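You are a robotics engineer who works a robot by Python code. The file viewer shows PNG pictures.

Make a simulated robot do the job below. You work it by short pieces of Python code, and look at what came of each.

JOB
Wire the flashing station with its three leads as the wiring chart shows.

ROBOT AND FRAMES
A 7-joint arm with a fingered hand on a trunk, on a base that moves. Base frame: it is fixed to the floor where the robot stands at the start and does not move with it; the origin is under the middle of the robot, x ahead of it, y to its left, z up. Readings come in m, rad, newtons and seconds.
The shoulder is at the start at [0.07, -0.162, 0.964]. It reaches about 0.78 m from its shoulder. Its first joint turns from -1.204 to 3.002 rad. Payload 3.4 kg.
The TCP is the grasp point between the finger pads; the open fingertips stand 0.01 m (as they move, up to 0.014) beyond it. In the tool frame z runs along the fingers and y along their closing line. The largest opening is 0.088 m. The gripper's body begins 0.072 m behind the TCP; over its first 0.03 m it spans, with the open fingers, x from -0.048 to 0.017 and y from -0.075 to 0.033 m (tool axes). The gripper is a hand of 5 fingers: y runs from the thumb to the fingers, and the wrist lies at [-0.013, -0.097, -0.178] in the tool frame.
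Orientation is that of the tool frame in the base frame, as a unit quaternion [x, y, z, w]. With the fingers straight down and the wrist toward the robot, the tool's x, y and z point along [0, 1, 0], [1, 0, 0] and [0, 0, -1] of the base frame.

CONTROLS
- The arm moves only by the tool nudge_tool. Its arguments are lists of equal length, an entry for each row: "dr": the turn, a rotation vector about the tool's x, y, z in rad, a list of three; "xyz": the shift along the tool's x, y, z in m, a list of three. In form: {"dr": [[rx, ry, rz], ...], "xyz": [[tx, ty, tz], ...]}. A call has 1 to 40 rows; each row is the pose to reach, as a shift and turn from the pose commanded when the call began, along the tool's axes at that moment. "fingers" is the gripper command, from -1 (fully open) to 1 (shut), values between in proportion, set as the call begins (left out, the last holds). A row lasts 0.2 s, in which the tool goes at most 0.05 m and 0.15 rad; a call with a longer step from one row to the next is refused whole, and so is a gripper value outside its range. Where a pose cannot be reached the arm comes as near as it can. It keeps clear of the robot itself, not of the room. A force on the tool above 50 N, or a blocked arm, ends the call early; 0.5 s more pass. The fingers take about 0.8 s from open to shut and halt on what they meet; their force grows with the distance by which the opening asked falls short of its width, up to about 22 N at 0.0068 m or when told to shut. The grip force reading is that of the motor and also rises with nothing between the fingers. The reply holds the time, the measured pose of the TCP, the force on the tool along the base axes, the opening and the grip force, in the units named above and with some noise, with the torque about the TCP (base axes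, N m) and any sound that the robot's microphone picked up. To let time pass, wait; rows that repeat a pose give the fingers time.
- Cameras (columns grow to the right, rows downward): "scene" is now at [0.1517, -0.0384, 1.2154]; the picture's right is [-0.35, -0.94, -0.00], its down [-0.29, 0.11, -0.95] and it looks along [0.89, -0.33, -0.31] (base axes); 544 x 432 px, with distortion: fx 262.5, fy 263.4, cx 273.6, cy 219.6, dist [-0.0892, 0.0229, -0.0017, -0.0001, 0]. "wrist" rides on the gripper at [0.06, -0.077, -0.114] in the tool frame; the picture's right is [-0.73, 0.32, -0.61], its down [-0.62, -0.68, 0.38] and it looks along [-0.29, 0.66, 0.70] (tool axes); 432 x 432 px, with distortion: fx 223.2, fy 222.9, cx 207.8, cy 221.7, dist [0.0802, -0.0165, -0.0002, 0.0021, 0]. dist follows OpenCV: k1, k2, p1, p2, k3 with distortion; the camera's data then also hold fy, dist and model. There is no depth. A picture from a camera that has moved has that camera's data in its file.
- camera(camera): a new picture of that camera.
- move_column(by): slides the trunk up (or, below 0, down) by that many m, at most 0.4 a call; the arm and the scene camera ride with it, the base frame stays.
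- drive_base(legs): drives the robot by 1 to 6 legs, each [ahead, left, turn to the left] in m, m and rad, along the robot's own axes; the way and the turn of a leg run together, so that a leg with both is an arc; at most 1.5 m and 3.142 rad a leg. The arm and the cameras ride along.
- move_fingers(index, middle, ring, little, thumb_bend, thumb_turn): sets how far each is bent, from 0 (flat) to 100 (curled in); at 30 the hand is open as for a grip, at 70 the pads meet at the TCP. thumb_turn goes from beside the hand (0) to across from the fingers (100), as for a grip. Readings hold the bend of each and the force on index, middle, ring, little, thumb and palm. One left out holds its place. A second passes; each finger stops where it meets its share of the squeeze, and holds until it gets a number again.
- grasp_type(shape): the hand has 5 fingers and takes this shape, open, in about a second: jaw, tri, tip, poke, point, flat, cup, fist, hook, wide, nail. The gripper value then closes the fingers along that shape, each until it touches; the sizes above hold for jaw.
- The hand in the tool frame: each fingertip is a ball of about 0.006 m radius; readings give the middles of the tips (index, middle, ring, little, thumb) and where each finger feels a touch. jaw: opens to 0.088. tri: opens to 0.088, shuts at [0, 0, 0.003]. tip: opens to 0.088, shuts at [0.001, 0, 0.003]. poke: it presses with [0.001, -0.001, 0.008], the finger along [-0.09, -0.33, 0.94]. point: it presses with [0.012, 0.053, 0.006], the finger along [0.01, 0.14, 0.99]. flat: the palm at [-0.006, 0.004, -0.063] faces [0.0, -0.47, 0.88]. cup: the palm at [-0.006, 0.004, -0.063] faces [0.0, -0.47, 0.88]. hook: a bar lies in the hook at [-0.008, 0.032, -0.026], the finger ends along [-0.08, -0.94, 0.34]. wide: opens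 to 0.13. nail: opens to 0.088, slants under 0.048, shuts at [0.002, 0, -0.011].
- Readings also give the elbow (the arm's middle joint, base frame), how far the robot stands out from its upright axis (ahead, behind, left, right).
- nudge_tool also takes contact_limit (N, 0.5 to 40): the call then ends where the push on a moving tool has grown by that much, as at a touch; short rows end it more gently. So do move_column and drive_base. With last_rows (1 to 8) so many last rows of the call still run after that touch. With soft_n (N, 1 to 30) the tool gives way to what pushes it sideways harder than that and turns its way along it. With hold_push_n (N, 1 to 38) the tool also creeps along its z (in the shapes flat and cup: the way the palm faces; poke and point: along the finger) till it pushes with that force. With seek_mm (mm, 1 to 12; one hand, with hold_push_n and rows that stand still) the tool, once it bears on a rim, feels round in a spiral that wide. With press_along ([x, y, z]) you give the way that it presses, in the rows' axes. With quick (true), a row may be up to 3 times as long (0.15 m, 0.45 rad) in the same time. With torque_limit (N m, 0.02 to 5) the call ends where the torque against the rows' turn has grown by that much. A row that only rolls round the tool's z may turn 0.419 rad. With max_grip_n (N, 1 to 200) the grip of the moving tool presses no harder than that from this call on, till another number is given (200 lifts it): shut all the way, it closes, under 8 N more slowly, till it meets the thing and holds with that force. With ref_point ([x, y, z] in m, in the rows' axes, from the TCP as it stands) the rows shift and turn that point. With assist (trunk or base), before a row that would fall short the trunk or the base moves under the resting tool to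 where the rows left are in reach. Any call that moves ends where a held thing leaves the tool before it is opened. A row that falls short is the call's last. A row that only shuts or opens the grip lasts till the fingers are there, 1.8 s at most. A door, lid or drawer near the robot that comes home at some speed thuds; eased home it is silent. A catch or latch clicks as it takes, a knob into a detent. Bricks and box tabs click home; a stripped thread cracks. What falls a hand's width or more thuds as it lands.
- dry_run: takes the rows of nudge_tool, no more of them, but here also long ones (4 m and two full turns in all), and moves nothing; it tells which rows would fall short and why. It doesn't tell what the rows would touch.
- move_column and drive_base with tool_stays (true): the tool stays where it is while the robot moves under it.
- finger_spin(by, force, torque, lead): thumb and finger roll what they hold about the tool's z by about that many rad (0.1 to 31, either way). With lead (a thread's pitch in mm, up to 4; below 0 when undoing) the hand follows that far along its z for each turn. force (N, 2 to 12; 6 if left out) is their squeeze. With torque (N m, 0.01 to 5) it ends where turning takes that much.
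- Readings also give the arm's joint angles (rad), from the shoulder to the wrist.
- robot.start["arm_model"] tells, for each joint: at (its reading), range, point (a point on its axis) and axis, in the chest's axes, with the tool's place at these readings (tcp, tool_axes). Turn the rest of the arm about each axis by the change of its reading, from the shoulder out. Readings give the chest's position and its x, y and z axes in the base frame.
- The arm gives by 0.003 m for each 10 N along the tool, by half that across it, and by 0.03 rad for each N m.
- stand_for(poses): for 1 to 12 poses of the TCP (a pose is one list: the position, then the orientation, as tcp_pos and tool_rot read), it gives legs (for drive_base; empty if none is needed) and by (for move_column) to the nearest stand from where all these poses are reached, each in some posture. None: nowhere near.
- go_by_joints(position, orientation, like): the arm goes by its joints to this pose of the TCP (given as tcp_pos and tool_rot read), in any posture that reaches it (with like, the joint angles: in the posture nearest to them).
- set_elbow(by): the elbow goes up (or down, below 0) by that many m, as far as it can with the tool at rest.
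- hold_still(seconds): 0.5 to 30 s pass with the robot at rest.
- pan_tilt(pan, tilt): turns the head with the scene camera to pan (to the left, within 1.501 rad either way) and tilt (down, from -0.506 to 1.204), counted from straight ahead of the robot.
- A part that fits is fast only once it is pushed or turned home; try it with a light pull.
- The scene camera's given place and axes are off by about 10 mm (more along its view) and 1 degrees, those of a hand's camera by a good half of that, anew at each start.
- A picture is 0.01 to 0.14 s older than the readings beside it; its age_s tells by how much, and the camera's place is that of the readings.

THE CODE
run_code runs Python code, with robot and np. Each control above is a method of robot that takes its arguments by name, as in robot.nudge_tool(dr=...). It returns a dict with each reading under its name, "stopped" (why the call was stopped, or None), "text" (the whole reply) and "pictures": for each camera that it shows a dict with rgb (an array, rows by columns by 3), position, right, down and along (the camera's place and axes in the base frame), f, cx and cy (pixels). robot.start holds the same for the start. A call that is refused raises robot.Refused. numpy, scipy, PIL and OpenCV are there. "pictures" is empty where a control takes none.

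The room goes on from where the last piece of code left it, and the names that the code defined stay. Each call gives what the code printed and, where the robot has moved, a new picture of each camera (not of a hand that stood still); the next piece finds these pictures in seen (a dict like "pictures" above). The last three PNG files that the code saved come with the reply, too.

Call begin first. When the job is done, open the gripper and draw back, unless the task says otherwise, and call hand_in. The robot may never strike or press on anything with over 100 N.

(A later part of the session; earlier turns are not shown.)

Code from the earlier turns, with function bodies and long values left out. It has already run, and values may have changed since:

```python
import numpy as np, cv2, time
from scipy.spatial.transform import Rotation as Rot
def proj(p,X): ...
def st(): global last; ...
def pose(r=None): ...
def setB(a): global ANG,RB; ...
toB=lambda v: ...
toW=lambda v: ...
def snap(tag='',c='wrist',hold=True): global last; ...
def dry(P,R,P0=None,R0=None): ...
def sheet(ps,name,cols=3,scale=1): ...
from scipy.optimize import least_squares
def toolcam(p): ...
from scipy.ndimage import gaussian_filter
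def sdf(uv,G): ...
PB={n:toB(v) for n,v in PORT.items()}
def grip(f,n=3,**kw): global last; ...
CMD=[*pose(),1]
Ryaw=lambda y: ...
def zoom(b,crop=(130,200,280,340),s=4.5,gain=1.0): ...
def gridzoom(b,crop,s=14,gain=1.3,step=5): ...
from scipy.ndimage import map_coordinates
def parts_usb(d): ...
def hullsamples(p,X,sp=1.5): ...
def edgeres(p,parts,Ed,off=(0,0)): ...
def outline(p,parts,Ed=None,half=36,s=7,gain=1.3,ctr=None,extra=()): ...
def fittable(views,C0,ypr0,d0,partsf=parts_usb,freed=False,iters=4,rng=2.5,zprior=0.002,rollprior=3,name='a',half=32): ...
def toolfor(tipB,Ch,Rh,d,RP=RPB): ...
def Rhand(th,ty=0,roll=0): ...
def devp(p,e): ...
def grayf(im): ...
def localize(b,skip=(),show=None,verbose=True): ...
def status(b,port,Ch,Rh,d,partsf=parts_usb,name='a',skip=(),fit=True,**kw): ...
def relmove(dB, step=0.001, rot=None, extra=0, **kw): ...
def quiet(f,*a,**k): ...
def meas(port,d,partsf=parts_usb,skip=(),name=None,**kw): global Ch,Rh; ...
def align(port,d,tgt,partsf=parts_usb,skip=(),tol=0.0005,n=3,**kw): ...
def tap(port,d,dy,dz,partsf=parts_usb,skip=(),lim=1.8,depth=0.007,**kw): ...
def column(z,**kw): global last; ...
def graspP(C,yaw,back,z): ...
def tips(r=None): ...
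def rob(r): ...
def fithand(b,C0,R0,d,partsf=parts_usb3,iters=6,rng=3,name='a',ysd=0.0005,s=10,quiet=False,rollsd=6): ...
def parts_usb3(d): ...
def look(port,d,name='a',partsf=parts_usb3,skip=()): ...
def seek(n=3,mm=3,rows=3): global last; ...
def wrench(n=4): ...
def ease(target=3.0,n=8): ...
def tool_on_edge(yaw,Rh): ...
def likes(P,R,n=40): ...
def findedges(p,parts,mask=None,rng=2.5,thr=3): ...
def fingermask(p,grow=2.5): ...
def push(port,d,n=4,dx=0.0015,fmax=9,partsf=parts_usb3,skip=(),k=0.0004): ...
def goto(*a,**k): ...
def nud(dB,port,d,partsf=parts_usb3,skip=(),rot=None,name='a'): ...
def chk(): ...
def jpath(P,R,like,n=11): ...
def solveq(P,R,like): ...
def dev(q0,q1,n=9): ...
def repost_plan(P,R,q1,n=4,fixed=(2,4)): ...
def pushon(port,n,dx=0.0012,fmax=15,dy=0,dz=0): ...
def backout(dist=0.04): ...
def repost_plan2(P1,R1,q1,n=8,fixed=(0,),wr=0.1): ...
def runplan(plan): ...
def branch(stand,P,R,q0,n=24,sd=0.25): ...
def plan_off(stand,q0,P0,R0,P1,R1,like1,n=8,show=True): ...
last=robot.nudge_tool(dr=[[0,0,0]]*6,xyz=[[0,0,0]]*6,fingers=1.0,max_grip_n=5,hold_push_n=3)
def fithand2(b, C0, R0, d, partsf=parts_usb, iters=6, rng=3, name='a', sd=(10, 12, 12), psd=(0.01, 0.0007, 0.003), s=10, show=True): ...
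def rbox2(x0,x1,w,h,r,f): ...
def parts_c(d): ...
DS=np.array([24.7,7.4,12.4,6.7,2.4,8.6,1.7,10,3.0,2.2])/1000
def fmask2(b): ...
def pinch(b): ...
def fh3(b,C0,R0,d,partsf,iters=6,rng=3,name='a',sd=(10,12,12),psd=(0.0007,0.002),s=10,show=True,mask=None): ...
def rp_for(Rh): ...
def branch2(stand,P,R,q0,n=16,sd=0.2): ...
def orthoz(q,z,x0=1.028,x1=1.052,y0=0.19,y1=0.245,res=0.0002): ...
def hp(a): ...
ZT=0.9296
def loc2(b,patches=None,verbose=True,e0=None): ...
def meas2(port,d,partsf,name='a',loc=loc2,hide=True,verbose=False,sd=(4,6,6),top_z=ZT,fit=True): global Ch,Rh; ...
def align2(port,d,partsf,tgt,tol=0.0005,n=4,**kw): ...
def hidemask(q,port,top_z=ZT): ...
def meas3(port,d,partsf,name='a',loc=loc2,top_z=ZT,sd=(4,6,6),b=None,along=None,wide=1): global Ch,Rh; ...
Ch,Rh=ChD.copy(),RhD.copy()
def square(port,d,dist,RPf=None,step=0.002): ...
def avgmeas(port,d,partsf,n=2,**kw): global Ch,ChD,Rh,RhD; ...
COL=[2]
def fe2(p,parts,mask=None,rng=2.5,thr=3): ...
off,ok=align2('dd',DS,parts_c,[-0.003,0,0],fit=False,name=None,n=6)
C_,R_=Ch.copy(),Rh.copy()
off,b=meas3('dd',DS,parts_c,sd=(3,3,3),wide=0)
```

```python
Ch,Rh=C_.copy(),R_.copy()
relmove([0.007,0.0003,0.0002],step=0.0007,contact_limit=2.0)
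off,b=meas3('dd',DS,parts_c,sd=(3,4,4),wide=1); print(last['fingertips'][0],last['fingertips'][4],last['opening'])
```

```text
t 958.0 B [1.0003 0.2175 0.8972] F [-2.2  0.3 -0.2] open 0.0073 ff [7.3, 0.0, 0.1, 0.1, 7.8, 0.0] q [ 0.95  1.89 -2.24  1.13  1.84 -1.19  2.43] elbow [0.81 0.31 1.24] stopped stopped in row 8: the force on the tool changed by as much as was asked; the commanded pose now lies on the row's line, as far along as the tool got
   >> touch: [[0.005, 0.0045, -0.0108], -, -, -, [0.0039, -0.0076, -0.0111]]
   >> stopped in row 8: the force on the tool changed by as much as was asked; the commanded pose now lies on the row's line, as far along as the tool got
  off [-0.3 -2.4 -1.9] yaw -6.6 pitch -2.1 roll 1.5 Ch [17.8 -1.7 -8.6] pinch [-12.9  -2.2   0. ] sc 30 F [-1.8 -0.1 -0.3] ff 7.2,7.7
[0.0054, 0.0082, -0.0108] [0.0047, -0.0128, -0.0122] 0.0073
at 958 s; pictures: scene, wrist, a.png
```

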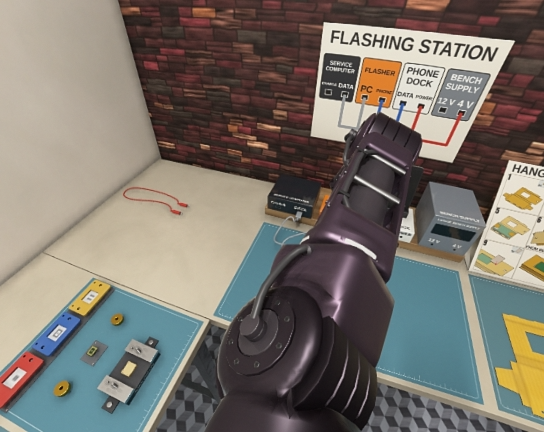

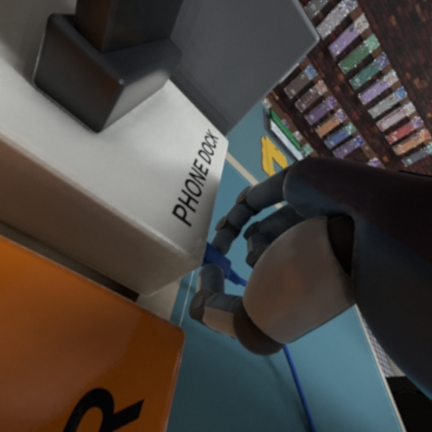

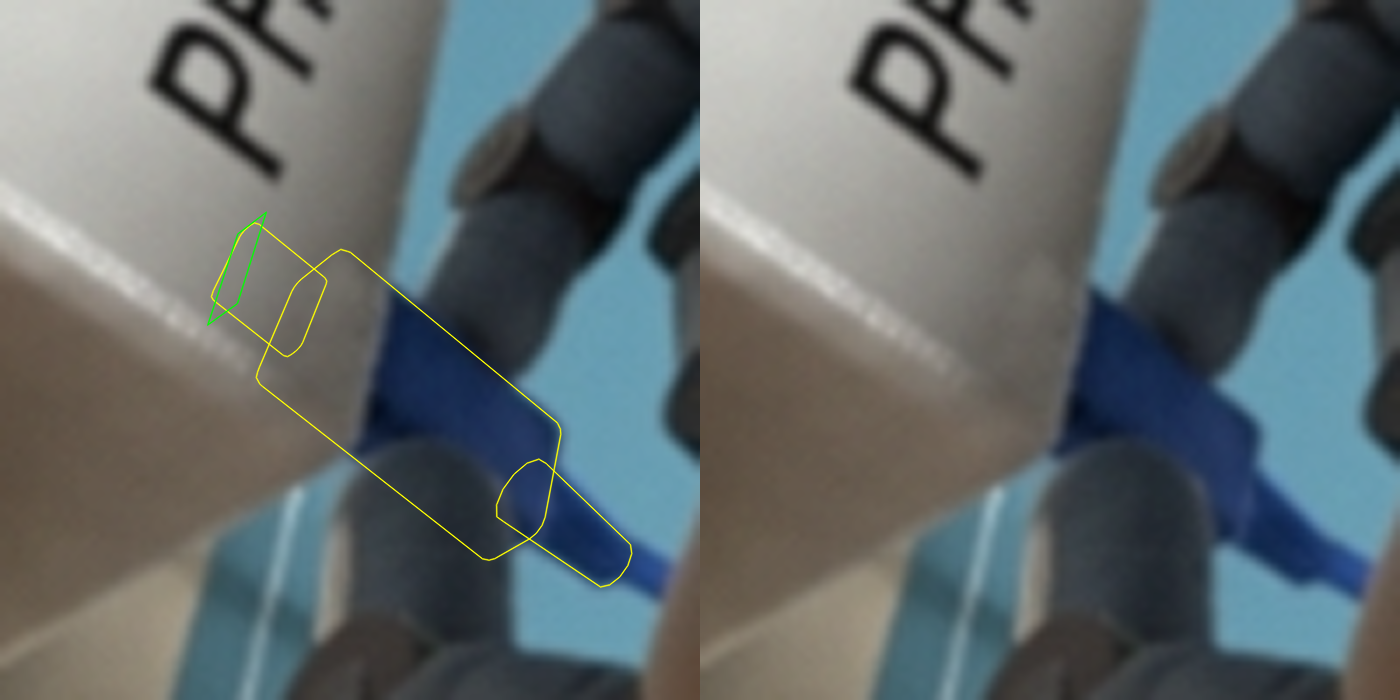

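```python
Ch,Rh=C_.copy(),R_.copy()
def shift_in_hand(b,C0,R0,d,partsf,mk):
    # only what the picture can tell: shift across the line of sight and turn about it
    tc=toolcam(b); m=fmask2(b)|mk; ctr=C0-R0[:,0]*0.02; ray=ctr-tc['position']; ray/=np.linalg.norm(ray)
    e1=R0[:,0]-ray*(ray@R0[:,0]); e1/=np.linalg.norm(e1); e2=np.cross(ray,e1); PP=partsf(d)
    def mk_(x):
        dR=Rot.from_rotvec(ray*x[2]*50).as_matrix(); return ctr+dR@(C0-ctr)+R0[:,0]*x[0]+e2*x[1],dR@R0
    best_=None
    for x0 in ([0,0,0],[0.002,0,0],[-0.002,0,0],[0,0,0.003],[0,0,-0.003]):
        x=np.array(x0,float)
        for it in range(5):
            C,R=mk_(x); Ed=fe2(tc,[C+P@R.T for P in PP],m,3 if it<3 else 2.01)
            if len(Ed)<6: break
            def res(x):
                C,R=mk_(x); return np.r_[rob(edgeres(tc,[C+P@R.T for P in PP],Ed)/0.5),x/np.array([0.004,0.004,0.004])]
            x=least_squares(res,x,x_scale=0.001).x
        else:
            C,R=mk_(x); e=edgeres(tc,[C+P@R.T for P in PP],Ed); sc=(Ed[:,8]*np.exp(-e**2/0.5)).sum()
            if best_ is None or sc>best_[0]+0.5: best_=(sc,x,C,R)
    return best_
def meas4(port,d,partsf,name='a',loc=loc2,top_z=ZT):
    b=snap('ins'); P,R,q=loc(b,verbose=False); sc,x,C1,R1=shift_in_hand(b,Ch,Rh,d,partsf,hidemask(q,port,top_z))
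    tip0=toB(P+R@(Ch+Rh[:,0]*d[3]))-PB[port]; tip=toB(P+R@(C1+R1[:,0]*d[3]))-PB[port]; a=toB(R@R1[:,0])
    print(f"  rigid {np.round(tip0*1000,1)} seen {np.round(tip*1000,1)} in hand {x[0]*1000:.1f},{x[1]*1000:.1f},{np.degrees(x[2]*50):.1f}deg yaw {np.degrees(np.arctan2(a[1],a[0])):.1f} pitch {np.degrees(np.arcsin(a[2])):.1f} sc {sc:.0f} F {np.round(toB(b['r']['mean force']),1)} ff {b['r']['finger forces'][0]},{b['r']['finger forces'][4]}")
    if name:
        hw,hh={'dd':(0.0048,0.0018),'dp':(0.003,0.003),'v4':(0.003,0.003)}.get(port,(0.0068,0.003))
        pr=toW([PB[port]+[0,a*hw,b_*hh] for a,b_ in((1,1),(1,-1),(-1,-1),(-1,1))]); parts=[P+(C1+X@R1.T)@R.T for X in partsf(d)]
        ctr=P+R@(C1-R1[:,0]*0.006)
        sheet([outline(q,parts,None,half=50,s=7,extra=[pr],ctr=ctr),outline(q,[],None,half=50,s=7,ctr=ctr)],name,2)
    return tip0,tip
meas4('dd',DS,parts_c);
```

```text
rigid [-0.2 -0.7 -0.6] seen [-0.7 -0.7 -0.6] in hand -0.5,-0.0,-0.0deg yaw -2.3 pitch 1.5 sc 28 F [-2.5 -0.3  0.2] ff 7.3,7.6
at 959 s; pictures: scene, wrist, a.png
```

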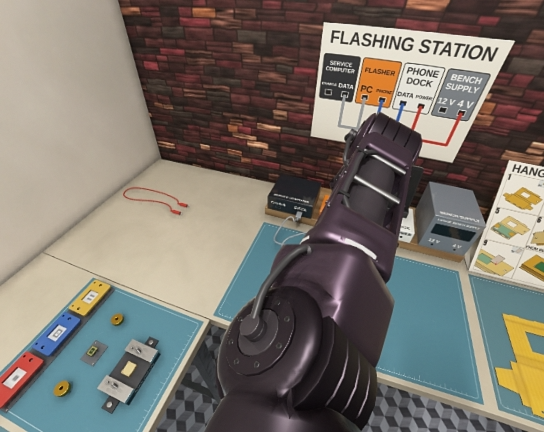

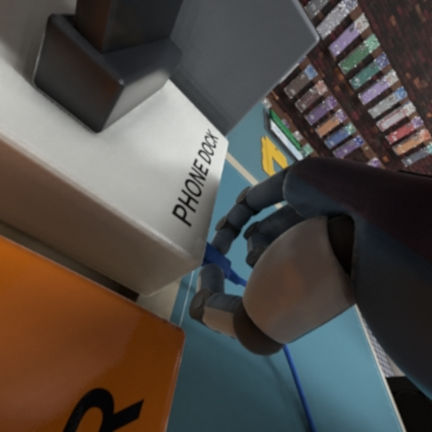

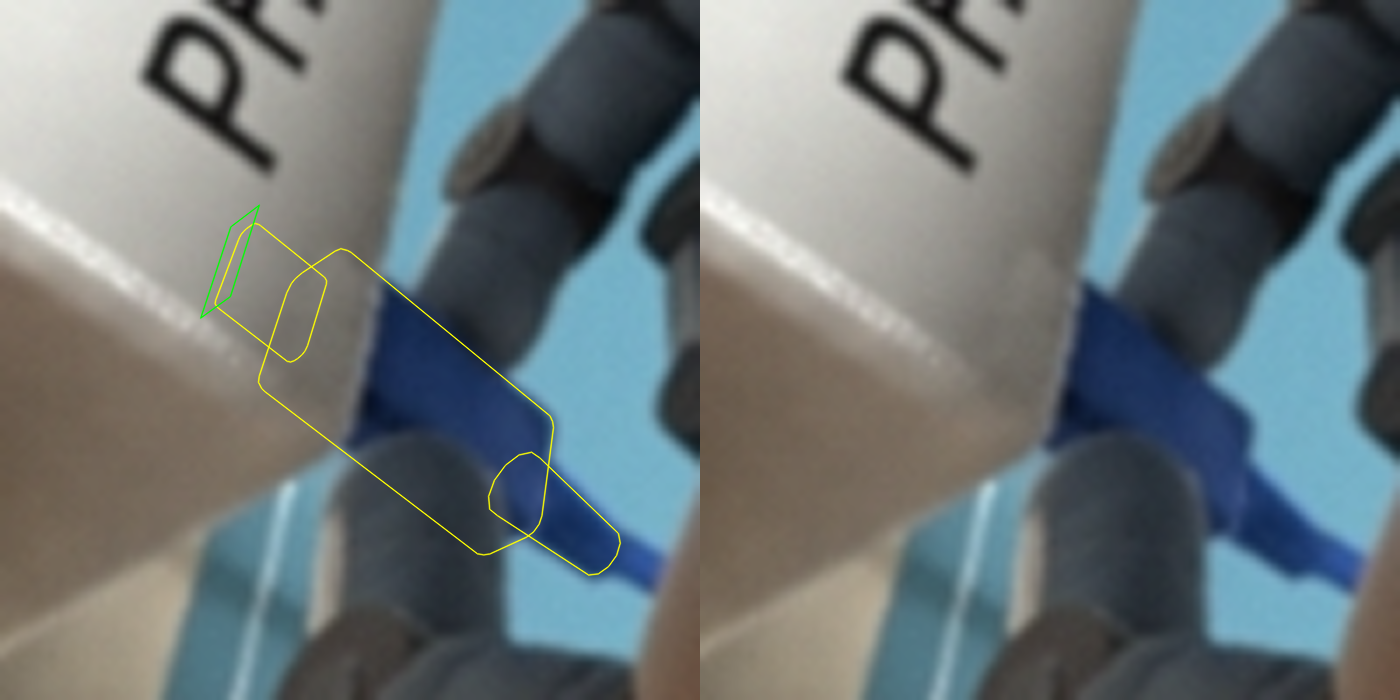

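```python
def probe(port,d,partsf,y,z,lim=2.0,tol=0.0004,back=0.003,**kw):
    relmove([-back,0,0],step=0.002,extra=1,quiet=True)
    for k in range(6):
        t0,t=quiet(meas4,port,d,partsf,name=None,**kw); e=np.array([-0.0025,y/1000,z/1000])-t
        if max(abs(e[1]),abs(e[2]))<tol and abs(e[0])<0.0012: break
        if np.abs(e).max()>0.008: raise RuntimeError('far')
        relmove(e*(0.9 if k==0 else 0.6),step=0.003,extra=1,quiet=True)
    print('target',y,z,'start',np.round(t*1000,1),'tries',k)
    relmove([0.006,0,0],step=0.0007,contact_limit=lim,quiet=True)
    return meas4(port,d,partsf,**kw)[1]
for y,z in ((0.2,0.2),(-1.5,-1.3)):
    t=probe('dd',DS,parts_c,y,z)
    if t[0]>0.0003: break
```

```text
target 0.2 0.2 start [-2.3 -0.1 -0.1] tries 0
  rigid [ 0.5 -0.6 -0.6] seen [ 0.  -0.4 -0.8] in hand -0.5,-0.2,-0.3deg yaw -2.1 pitch 1.4 sc 28 F [-1.1  0.2  0.3] ff 7.4,7.6
target -1.5 -1.3 start [-3.1 -1.1 -1.8] tries 5
  rigid [ 1.4 -1.3 -0.5] seen [-0.4  0.2 -1.9] in hand -1.7,0.5,-6.1deg yaw 1.5 pitch -2.2 sc 25 F [-2.1 -0.5 -0.3] ff 6.8,7.4
at 973 s; pictures: scene, wrist, a.png
```

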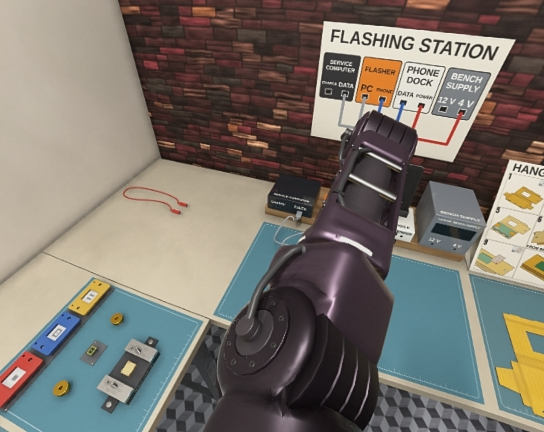

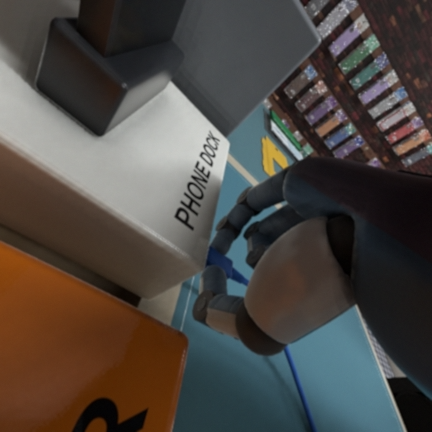

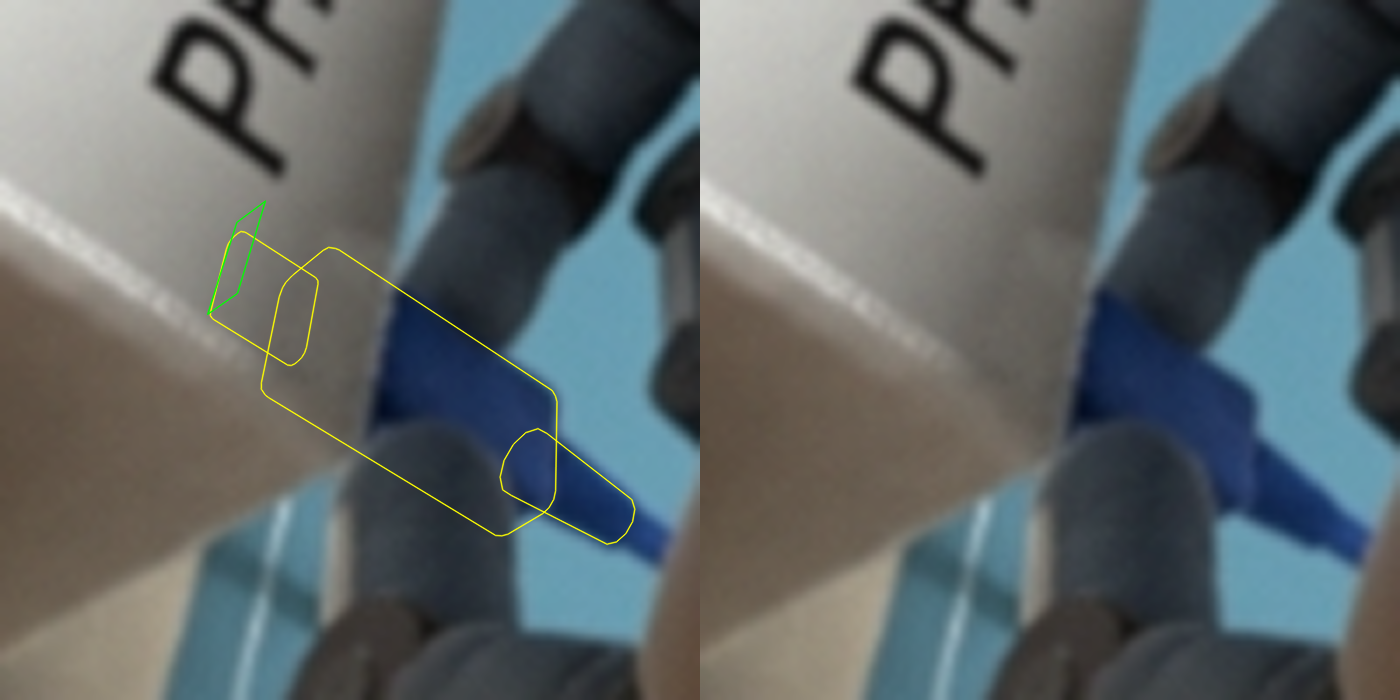

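```python
LOG=[]
def cycle(port,d,partsf,y,z,lim=2.5,far=0.0128,**kw):
    global Ch,Rh
    for att in range(4):
        t0,t=quiet(meas4,port,d,partsf,name=None,**kw)
        if t[0]>-far+0.002: relmove([-far-t[0],0,0],step=0.003,extra=1,quiet=True)
        off,b=quiet(meas3,port,d,partsf,name=None,sd=(6,8,8),**kw); globals().update(ChD=Ch.copy(),RhD=Rh.copy())
        RP=toB((pose()[1]@Rh).T).T; err=np.degrees([np.arctan2(RP[1,0],RP[0,0]),np.arcsin(RP[2,0]),np.arctan(RP[2,2]/RP[1,2]) if port=='dd' else 0])
        if np.abs(err).max()>3.5: square(port,d,far+0.0008); 
        off=quiet(avgmeas,port,d,partsf,2,sd=(6,8,8),**kw)
        RP=toB((pose()[1]@Rh).T).T; err=np.degrees([np.arctan2(RP[1,0],RP[0,0]),np.arcsin(RP[2,0]),np.arctan(RP[2,2]/RP[1,2]) if port=='dd' else 0])
        if np.abs(err).max()>5.5: print('  skew',np.round(err,1)); continue
        tg=np.array([-0.0022,y/1000,z/1000]); e=tg-off; good_=False
        for k in range(5):
            relmove(e*(1 if k==0 else 0.6),step=0.003,extra=1,quiet=True)
            t0,t=quiet(meas4,port,d,partsf,name=None,**kw)
            if np.abs(t-t0).max()>0.0008: print('  slipped',np.round((t-t0)*1000,1)); break
            e=tg-t
            if max(abs(e[1]),abs(e[2]))<0.00045: good_=True; break
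        else: good_=True
        if not good_: continue
        print('target',y,z,'start',np.round(t*1000,1),'ypr',np.round(err,1),'Ch',np.round(Ch*1000,1))
        relmove([0.006,0,0],step=0.0007,contact_limit=lim,quiet=True)
        t0,t=meas4(port,d,partsf,**kw); LOG.append((port,t0,t,toB(last['mean force']))); return t
    return None
t=cycle('dd',DS,parts_c,1.0,1.1)
```

```text
slipped [-1.   0.8 -1. ]
target 1.0 1.1 start [-2.5  1.1  1.2] ypr [-3.3 -0.1  2.9] Ch [16.7 -3.6 -9.6]
  rigid [1.3 0.6 1.1] seen [0.5 1.4 0.3] in hand -0.8,0.6,-4.1deg yaw -0.6 pitch -2.6 sc 30 F [-2.4  0.2  0.3] ff 7.2,7.5
at 994 s; pictures: scene, wrist, a.png
```

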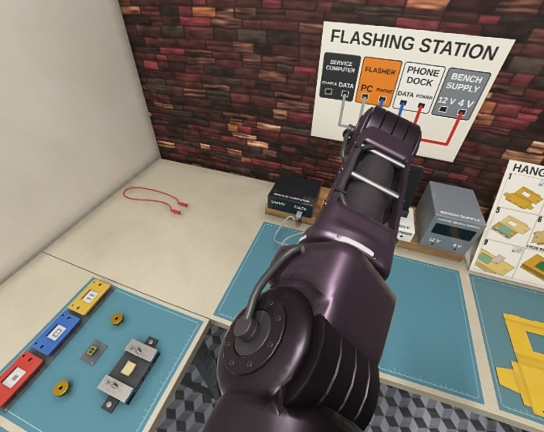

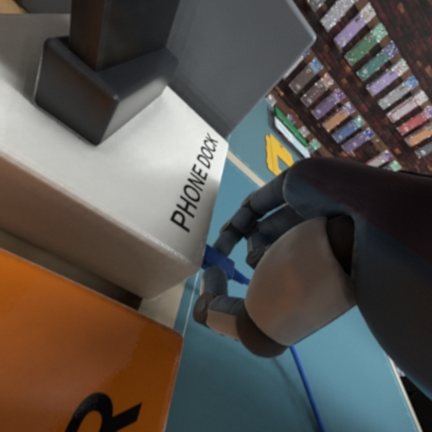

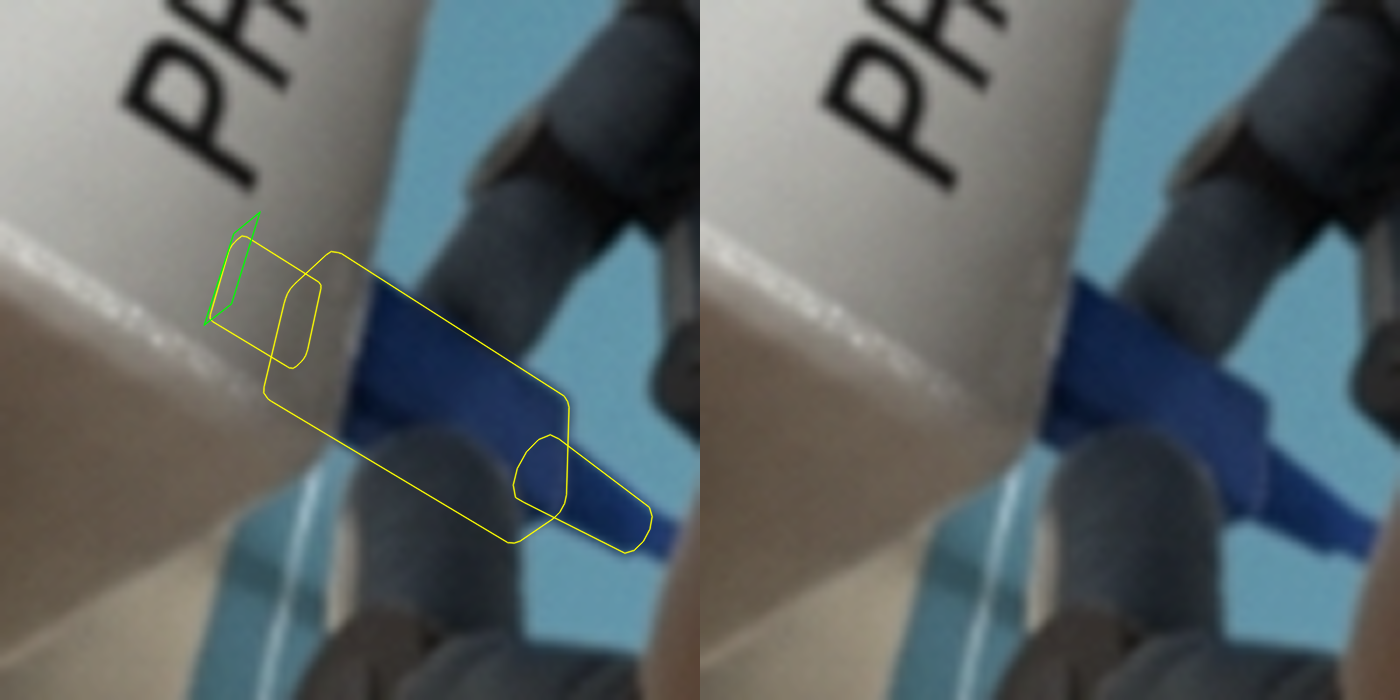

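```python
for k in range(2):
    relmove([0.0008,0,0],step=0.0004,extra=1,quiet=True); meas4('dd',DS,parts_c)
print(last['fingertips'][0],last['fingertips'][4])
```

```text
rigid [1.5 1.7 1.7] seen [0.5 2.3 1.3] in hand -1.0,0.8,-3.5deg yaw -1.0 pitch -2.3 sc 30 F [-2.9 -0.3  0.2] ff 7.7,7.1
  rigid [1.9 1.2 2. ] seen [0.6 2.2 1.2] in hand -1.3,0.8,-5.0deg yaw 0.0 pitch -3.1 sc 30 F [-3.9  0.5  0.2] ff 7.3,7.5
[0.0037, 0.0081, -0.0111] [0.002, -0.013, -0.0118]
at 997 s; pictures: scene, wrist, a.png
```

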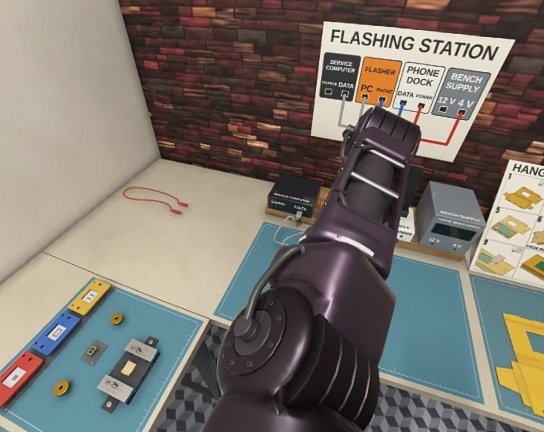

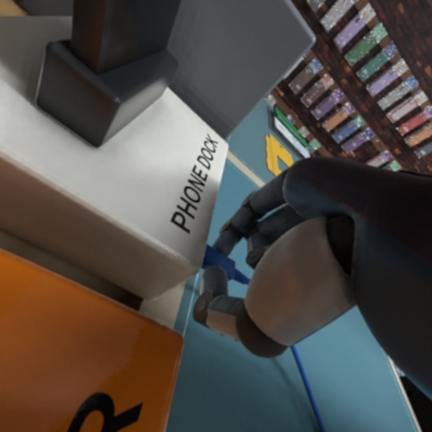

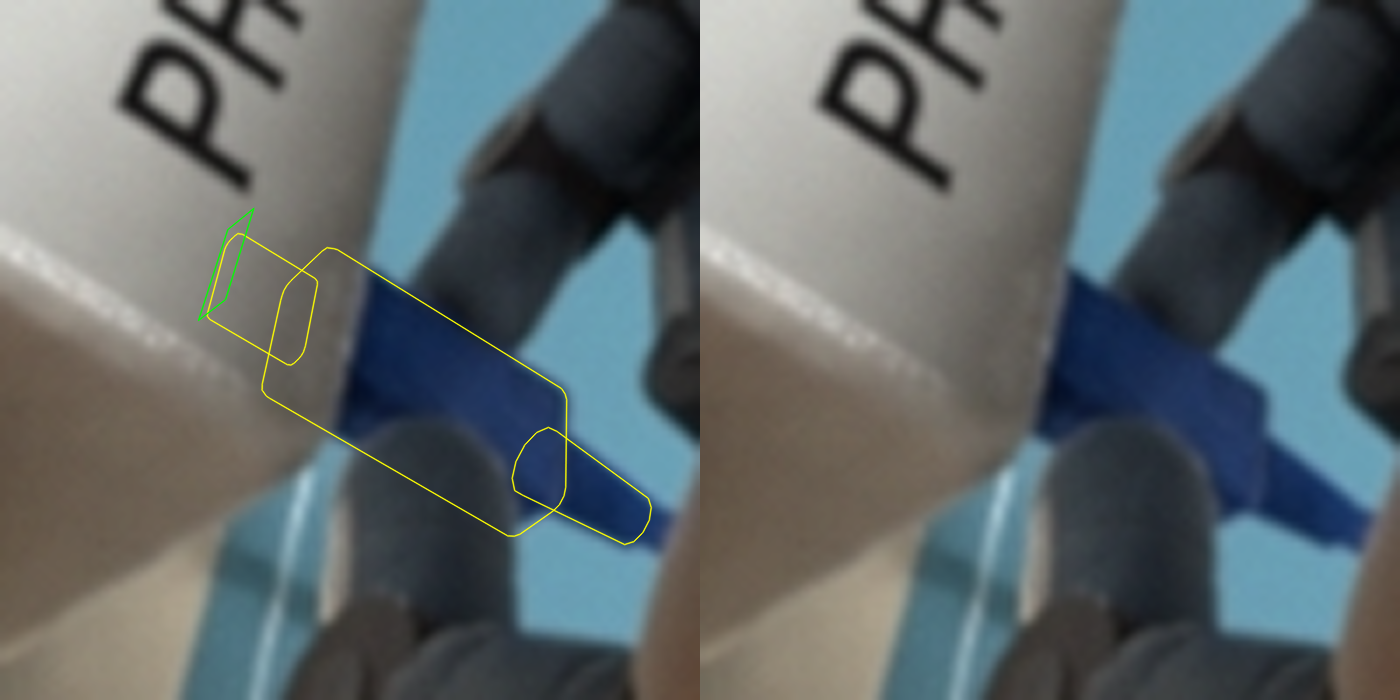

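```python
def rot_about(pt_tool,rot,dB=(0,0,0),**kw):
    dR=RB@Rot.from_rotvec(np.radians(rot)).as_matrix()@RB.T
    c=CMD[0]+CMD[1]@np.array(pt_tool); R=dR@CMD[1]
    return goto(c-R@np.array(pt_tool)+toW(dB),R,step=0.001,astep=0.02,extra=1,quiet=True,**kw)
pp=np.array([0.003,-0.002,-0.0107]); ims=[]
for k in range(3):
    rot_about(pp,[0,-4,0]); st(); F=toB(last['mean force']); 
    if -F[0]<2.2: relmove([0.0005,0,0],quiet=True,extra=1)
    if -F[0]>4.5: relmove([-0.0005,0,0],quiet=True,extra=1)
    b=snap('piv'); print(np.round(F,1),np.round(toB(last['mean force']),1),last['finger forces'],last['fingertips'][0],last['fingertips'][4],np.round(last['joint angles'],2))
    ims.append(zoom(b,(160,205,260,305),5,1.8))
sheet(ims,'a',3)
```

```text
[-3.9  0.1  0.4] [-3.7 -0.   0.4] [6.9, 0.2, 0.1, 0.1, 7.1, 0.1] [0.0037, 0.0081, -0.0111] [0.002, -0.013, -0.0118] [ 0.81  1.92 -2.16  1.24  1.8  -1.08  2.6 ]
[-3.9 -0.2 -0.3] [-4.  -0.1 -0.4] [7.2, 0.0, 0.0, 0.1, 6.9, 0.1] [0.0037, 0.0081, -0.0111] [0.002, -0.013, -0.0118] [ 0.78  1.93 -2.13  1.3   1.74 -1.04  2.72]
[-4.3 -0.1 -0.2] [-3.8  0.  -0.3] [7.1, 0.1, 0.0, 0.0, 7.1, 0.0] [0.0037, 0.0081, -0.0111] [0.0021, -0.0128, -0.011] [ 0.74  1.94 -2.12  1.36  1.66 -1.    2.85]
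at 1004 s; pictures: scene, wrist, a.png
```

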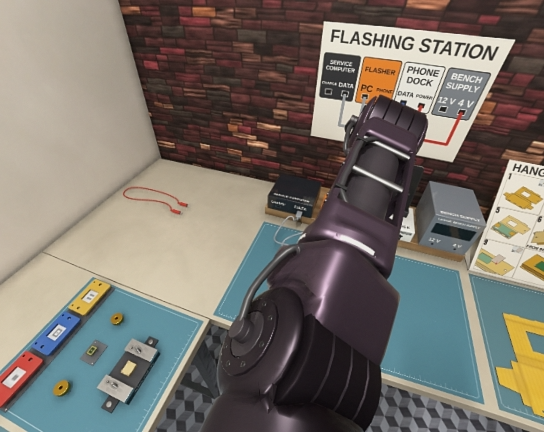

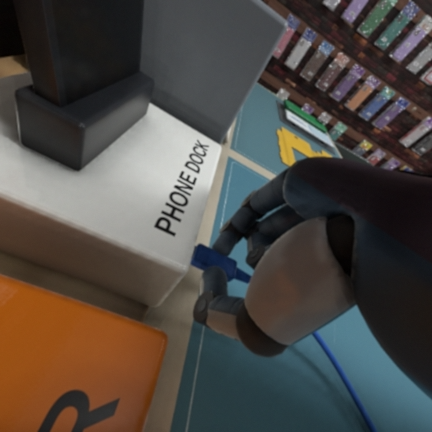

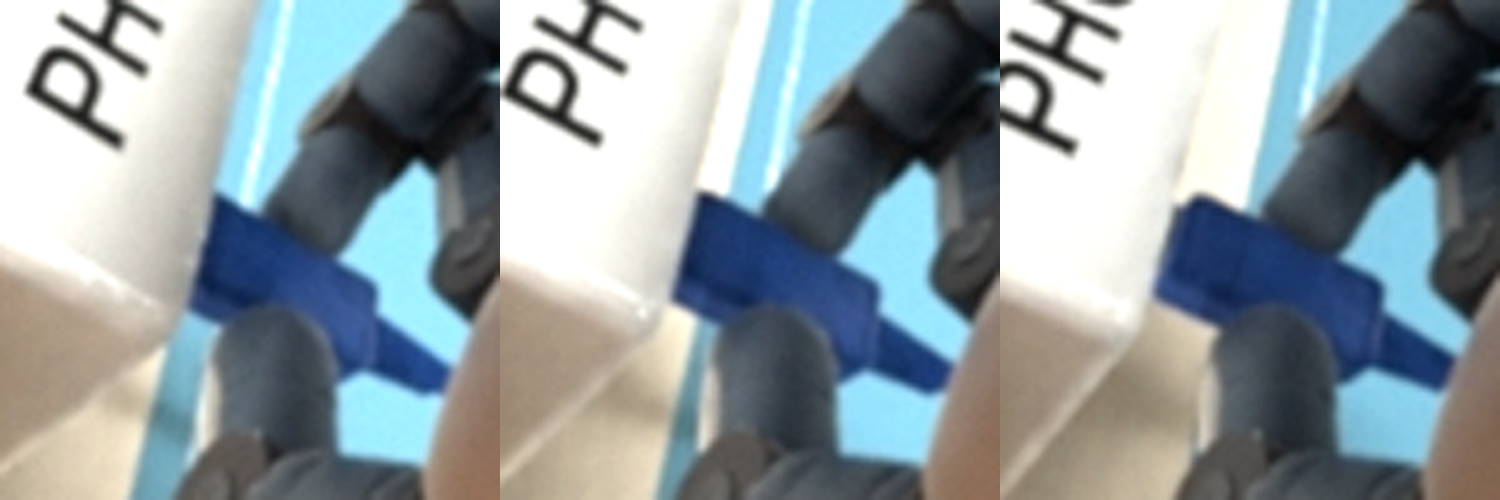

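```python
dR=RB@Rot.from_rotvec(np.radians([0,-16,0])).as_matrix()@RB.T
c=CMD[0]+CMD[1]@pp; t=dry(c-dR@CMD[1]@pp,dR@CMD[1]); print(t)
ims=[]
if t.startswith('every'):
  for k in range(4):
    rot_about(pp,[0,-4,0]); st(); F=toB(last['mean force']); 
    if -F[0]<2.2: relmove([0.0005,0,0],quiet=True,extra=1)
    if -F[0]>4.5: relmove([-0.0005,0,0],quiet=True,extra=1)
    b=snap('piv'); print(np.round(F,1),np.round(toB(last['mean force']),1),last['finger forces'],last['fingertips'][0],last['fingertips'][4],np.round(last['joint angles'],2))
    ims.append(zoom(b,(160,205,260,305),6,1.3))
  sheet(ims,'a',2)
```

```text
every row is in reach
fingertips at the last pose, as now bent (base frame): [[0.873, -0.545, 0.912], [0.866, -0.516, 0.939], [0.858, -0.503, 0.937], [0.852, -0.494, 0.935], [0.889, -0.532, 0.909]]
[-3.6  0.2 -0.6] [-3.3 -0.1 -0.8] [7.3, 0.0, 0.0, 0.1, 7.2, 0.0] [0.0037, 0.0081, -0.0111] [0.0021, -0.0128, -0.011] [ 0.71  1.94 -2.1   1.41  1.59 -0.97  2.97]
[-3.9  0.9 -0.3] [-3.2  0.9 -0.6] [7.1, 0.0, 0.1, 0.0, 7.9, 0.0] [0.0037, 0.0081, -0.0111] [0.0021, -0.0128, -0.011] [ 1.28  2.13 -2.2   1.46  1.18 -1.31  3.02]
[-6.   1.2 -0.2] [-5.9  1.5 -0.6] [7.2, 0.0, 0.0, 0.1, 8.3, 0.1] [0.0037, 0.0081, -0.0111] [0.0027, -0.0125, -0.0117] [ 1.45  2.2  -2.22  1.48  1.03 -1.41  3.01]
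   >> out of reach, approached as far as the arm can: row 4 (row 4: joint 6, 7 at its end (1 is at the shoulder); short by 0.004 m and 0.052 rad)
[-6.2  1.7  0.2] [-6.   2.2 -0.4] [7.0, 0.0, 0.0, 0.0, 9.1, 0.1] [0.0037, 0.0081, -0.0111] [0.0027, -0.0125, -0.0117] [ 1.46  2.22 -2.21  1.48  1.   -1.41  3.01]
at 1014 s; pictures: scene, wrist, a.png
```

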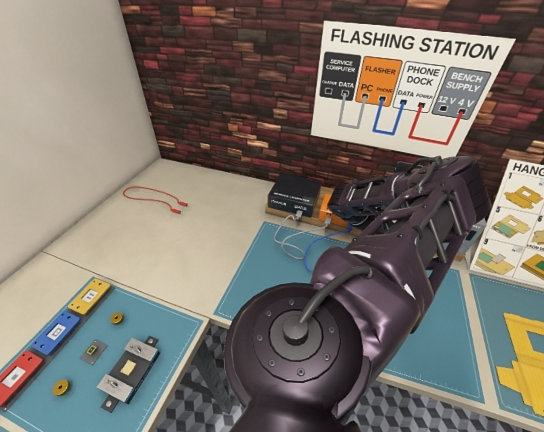

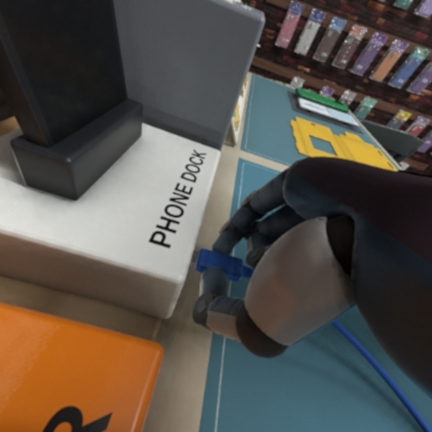

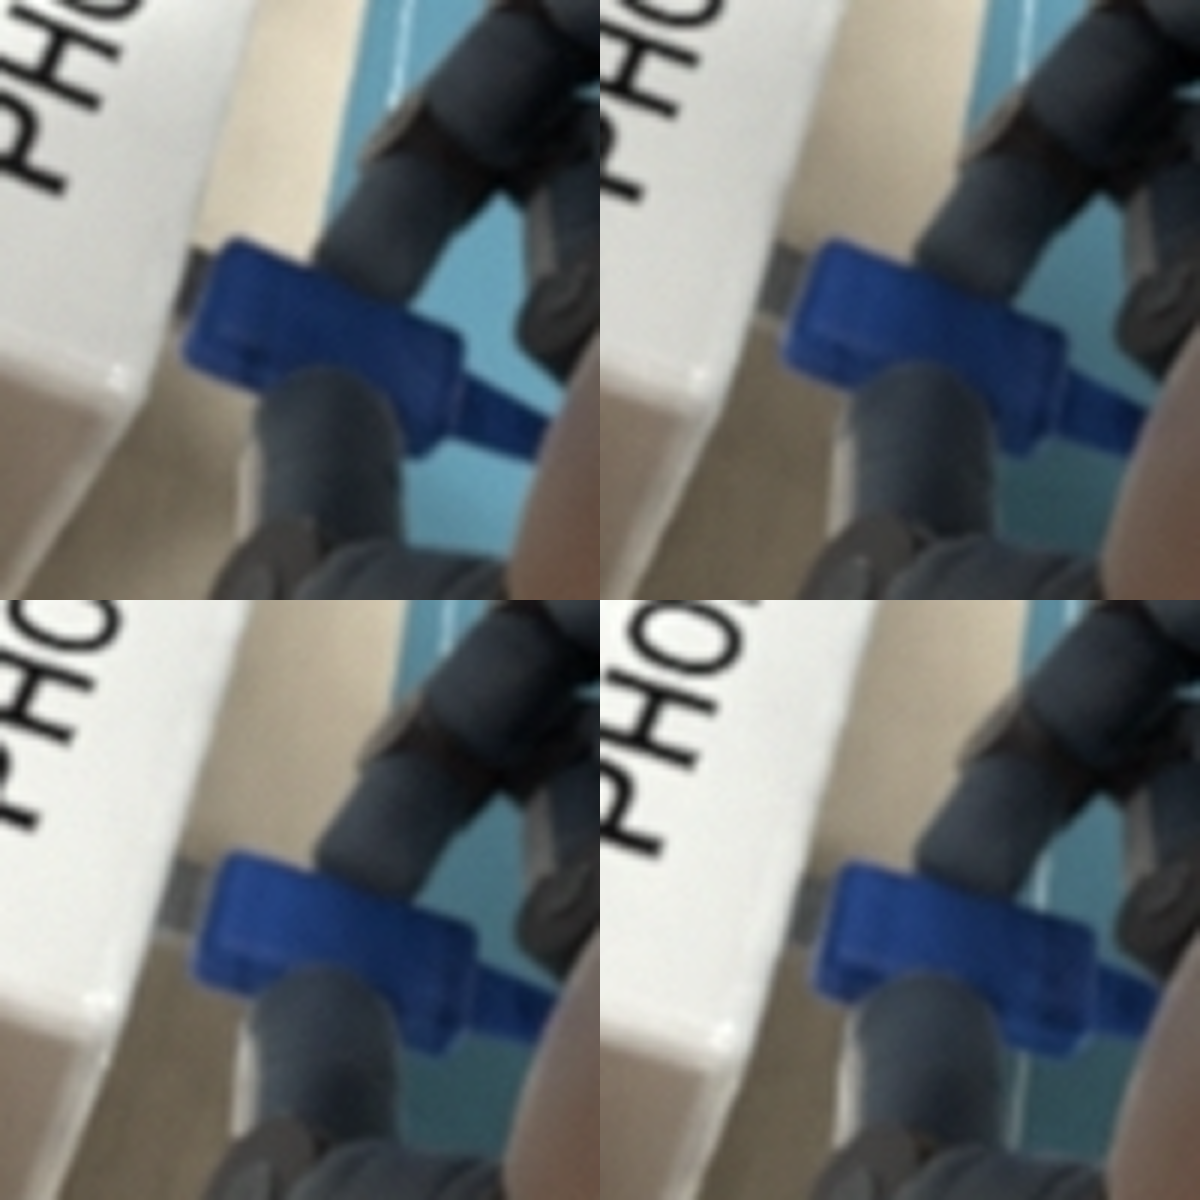

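```python
CMD[:]=[CMD[0],pose()[1],2]
print(toB(CMD[0])-toB(pose()[0]))
RhD=Rhand(27,0,82); ChD=pp+RhD[:,0]*0.014+[0,0,0.002]; Ch,Rh=ChD.copy(),RhD.copy()
off,b=meas3('dd',DS,parts_c,sd=(6,10,10)); P,R,q=loc2(b); print('cam',toB(q['position']))
a=Rh[:,0]; print('theta',np.degrees(np.arctan2(a[2],a[0])))
```

```text
[-0.0003  0.     -0.    ]
  off [ 1.7 -1.5 -1.6] yaw -3.9 pitch -8.1 roll 8.0 Ch [ 9.7 -3.2 -3.3] pinch [-9.5 -1.3  0.2] sc 43 F [-5.6  2.   0.2] ff 7.0,9.1
top feat 6 [1.   0.99 0.99 0.99 0.98 0.97] shift B [ 1.  -0.3 -0.8] left [ 0.  -0.1 -0.1  0.  -0.  -0.1  0.1  0.   0.1  0.1 -0.1  0.1]
cam [1.031  0.296  1.0084]
theta 33.399158816412275
at 1015 s; pictures: scene, wrist, a.png
```

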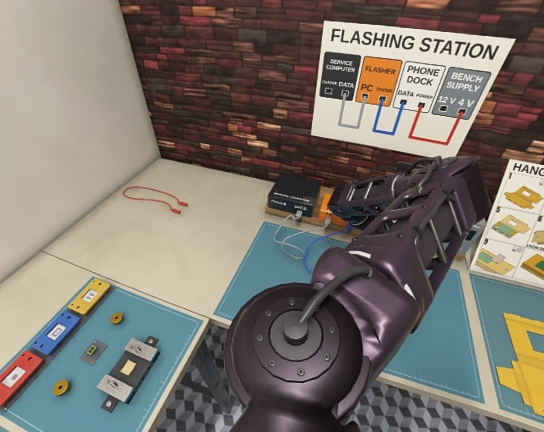

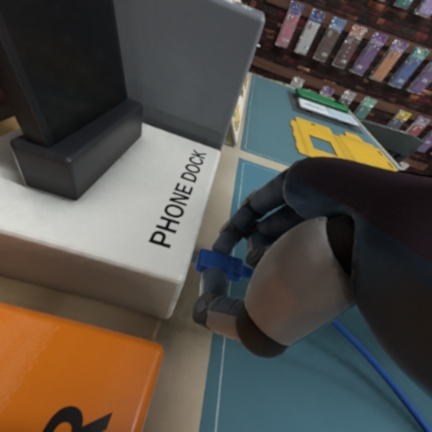

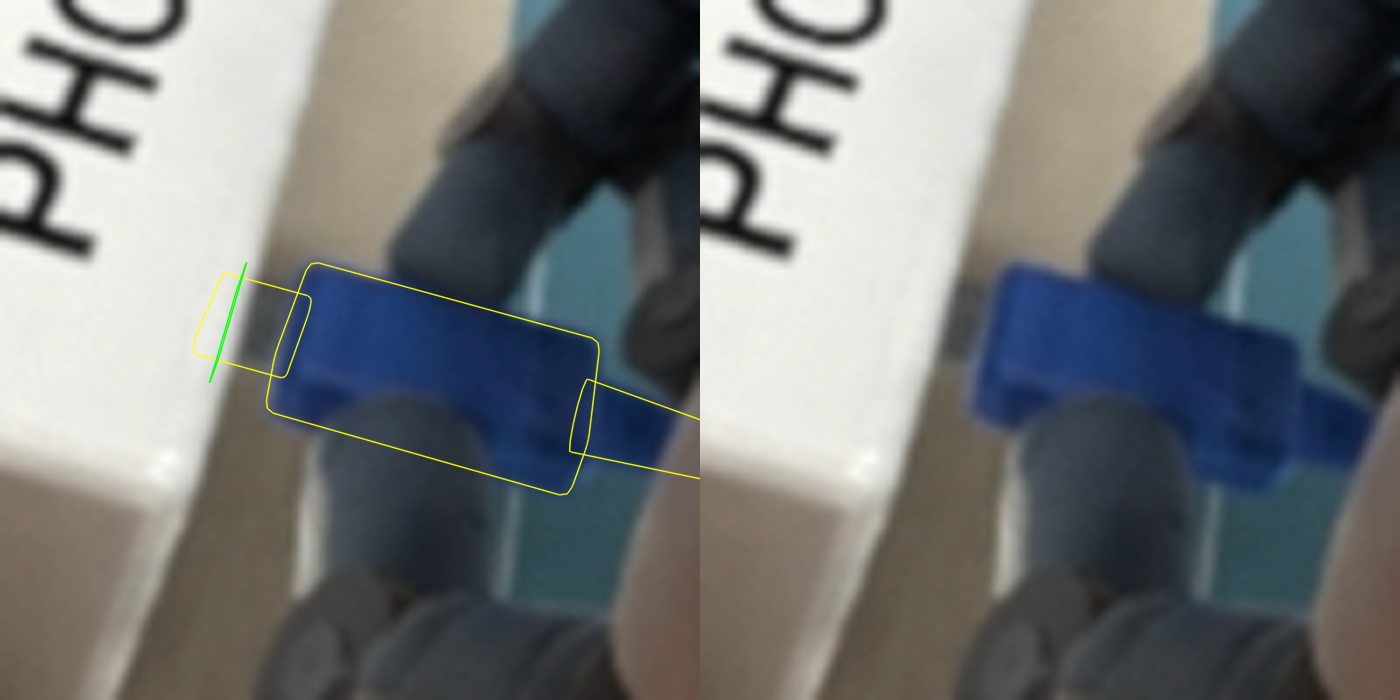

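```python
def pinchB(port,b=None,loc=loc2):
    if b is None: b=snap('p')
    P,R,q=loc(b,verbose=False); v=toB(P+R@pinch(b))-PB[port]
    print('  pinch-port',np.round(v*1000,1),'F',np.round(toB(b['r']['mean force']),1),b['r']['finger forces'],'q',np.round(b['r']['joint angles'],2)); return v,b
v,_=pinchB('dd',b)
rot_about(pp,[0,4,0],dB=[-0.0004,0.0008,-0.0008]); v,b=pinchB('dd')
off,b=meas3('dd',DS,parts_c,sd=(6,10,10),b=b)
```

```text
pinch-port [-14.1  -0.4   2. ] F [-5.6  2.   0.2] [7.0, 0.0, 0.1, 0.0, 9.1, 0.0] q [ 1.46  2.22 -2.21  1.48  1.   -1.41  3.01]
  pinch-port [-14.1  -0.7   0.9] F [-4.2  2.  -0.3] [6.5, 0.0, 0.1, 0.0, 8.5, 0.0] q [ 1.37  2.15 -2.23  1.43  1.13 -1.33  2.98]
  off [ 2.2 -2.  -2.1] yaw -5.7 pitch -6.8 roll 9.3 Ch [10.6 -3.  -4.4] pinch [-9.9 -1.  -0.1] sc 41 F [-4.2  2.  -0.3] ff 6.5,8.5
at 1016 s; pictures: scene, wrist, a.png
```

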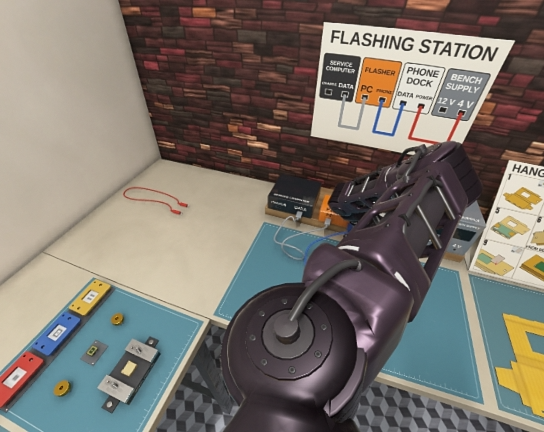

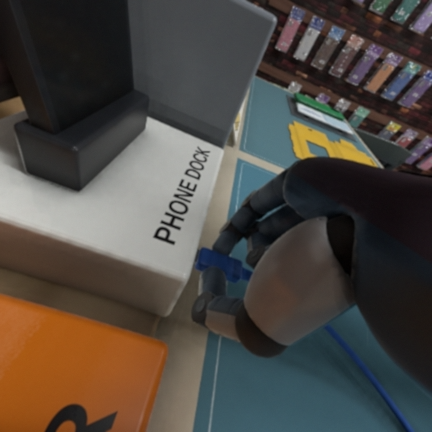

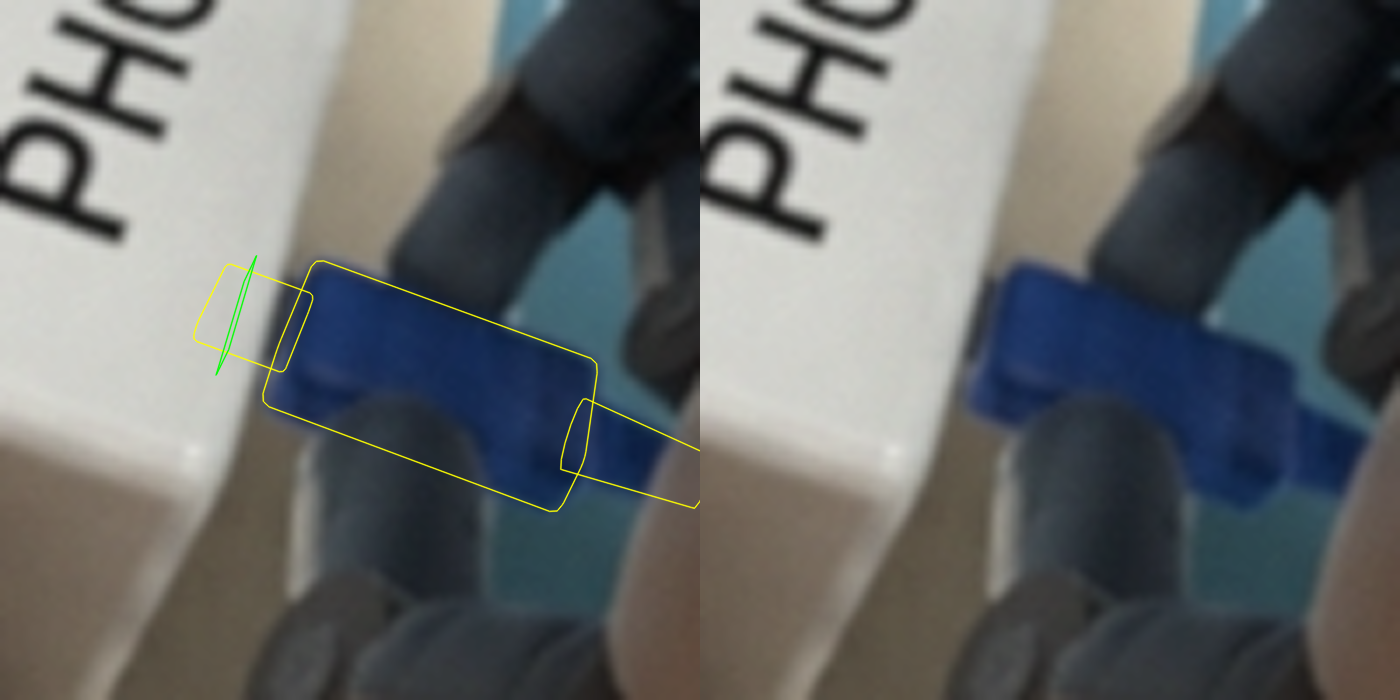

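```python
relmove([0,0.0012,0.0002],step=0.0006,extra=1,quiet=True); v,b=pinchB('dd')
grip(1.0,3,max_grip_n=13); v,b=pinchB('dd')
relmove([0.001,0,0],step=0.0005,extra=1,quiet=True); v,b=pinchB('dd')
off,b=meas3('dd',DS,parts_c,sd=(6,10,10),b=b)
```

```text
pinch-port [-14.7   0.6   1.6] F [-5.1  0.7  0.4] [7.0, 0.0, 0.1, 0.1, 7.4, 0.0] q [ 1.25  2.11 -2.22  1.44  1.21 -1.26  3.  ]
t 1018.6 B [1.0131 0.2167 0.8986] F [-5.3  0.6  0.3] open 0.0071 ff [11.2, 0.0, 0.0, 0.0, 11.4, 0.0] q [ 1.25  2.11 -2.22  1.44  1.21 -1.26  3.  ] elbow [0.79 0.24 1.24] stopped None
   >> touch: [[0.0023, 0.0047, -0.0083], -, -, -, [0.0043, -0.0094, -0.0092]]
  pinch-port [-13.    0.6   1.9] F [-6.3  0.1 -0.1] [11.2, 0.1, 0.0, 0.0, 11.4, 0.1] q [ 1.25  2.12 -2.22  1.44  1.21 -1.26  3.  ]
  pinch-port [-13.3   0.5   1.7] F [-7.2  0.9  0.1] [11.4, 0.1, 0.0, 0.0, 12.4, 0.0] q [ 1.19  2.09 -2.22  1.44  1.25 -1.22  3.02]
  off [ 2.4 -1.1 -1.2] yaw -6.3 pitch -9.4 roll 9.6 Ch [11.1 -3.2 -4.7] pinch [-9.4 -0.2 -0.1] sc 43 F [-7.2  0.9  0.1] ff 11.4,12.4
at 1021 s; pictures: scene, wrist, a.png
```

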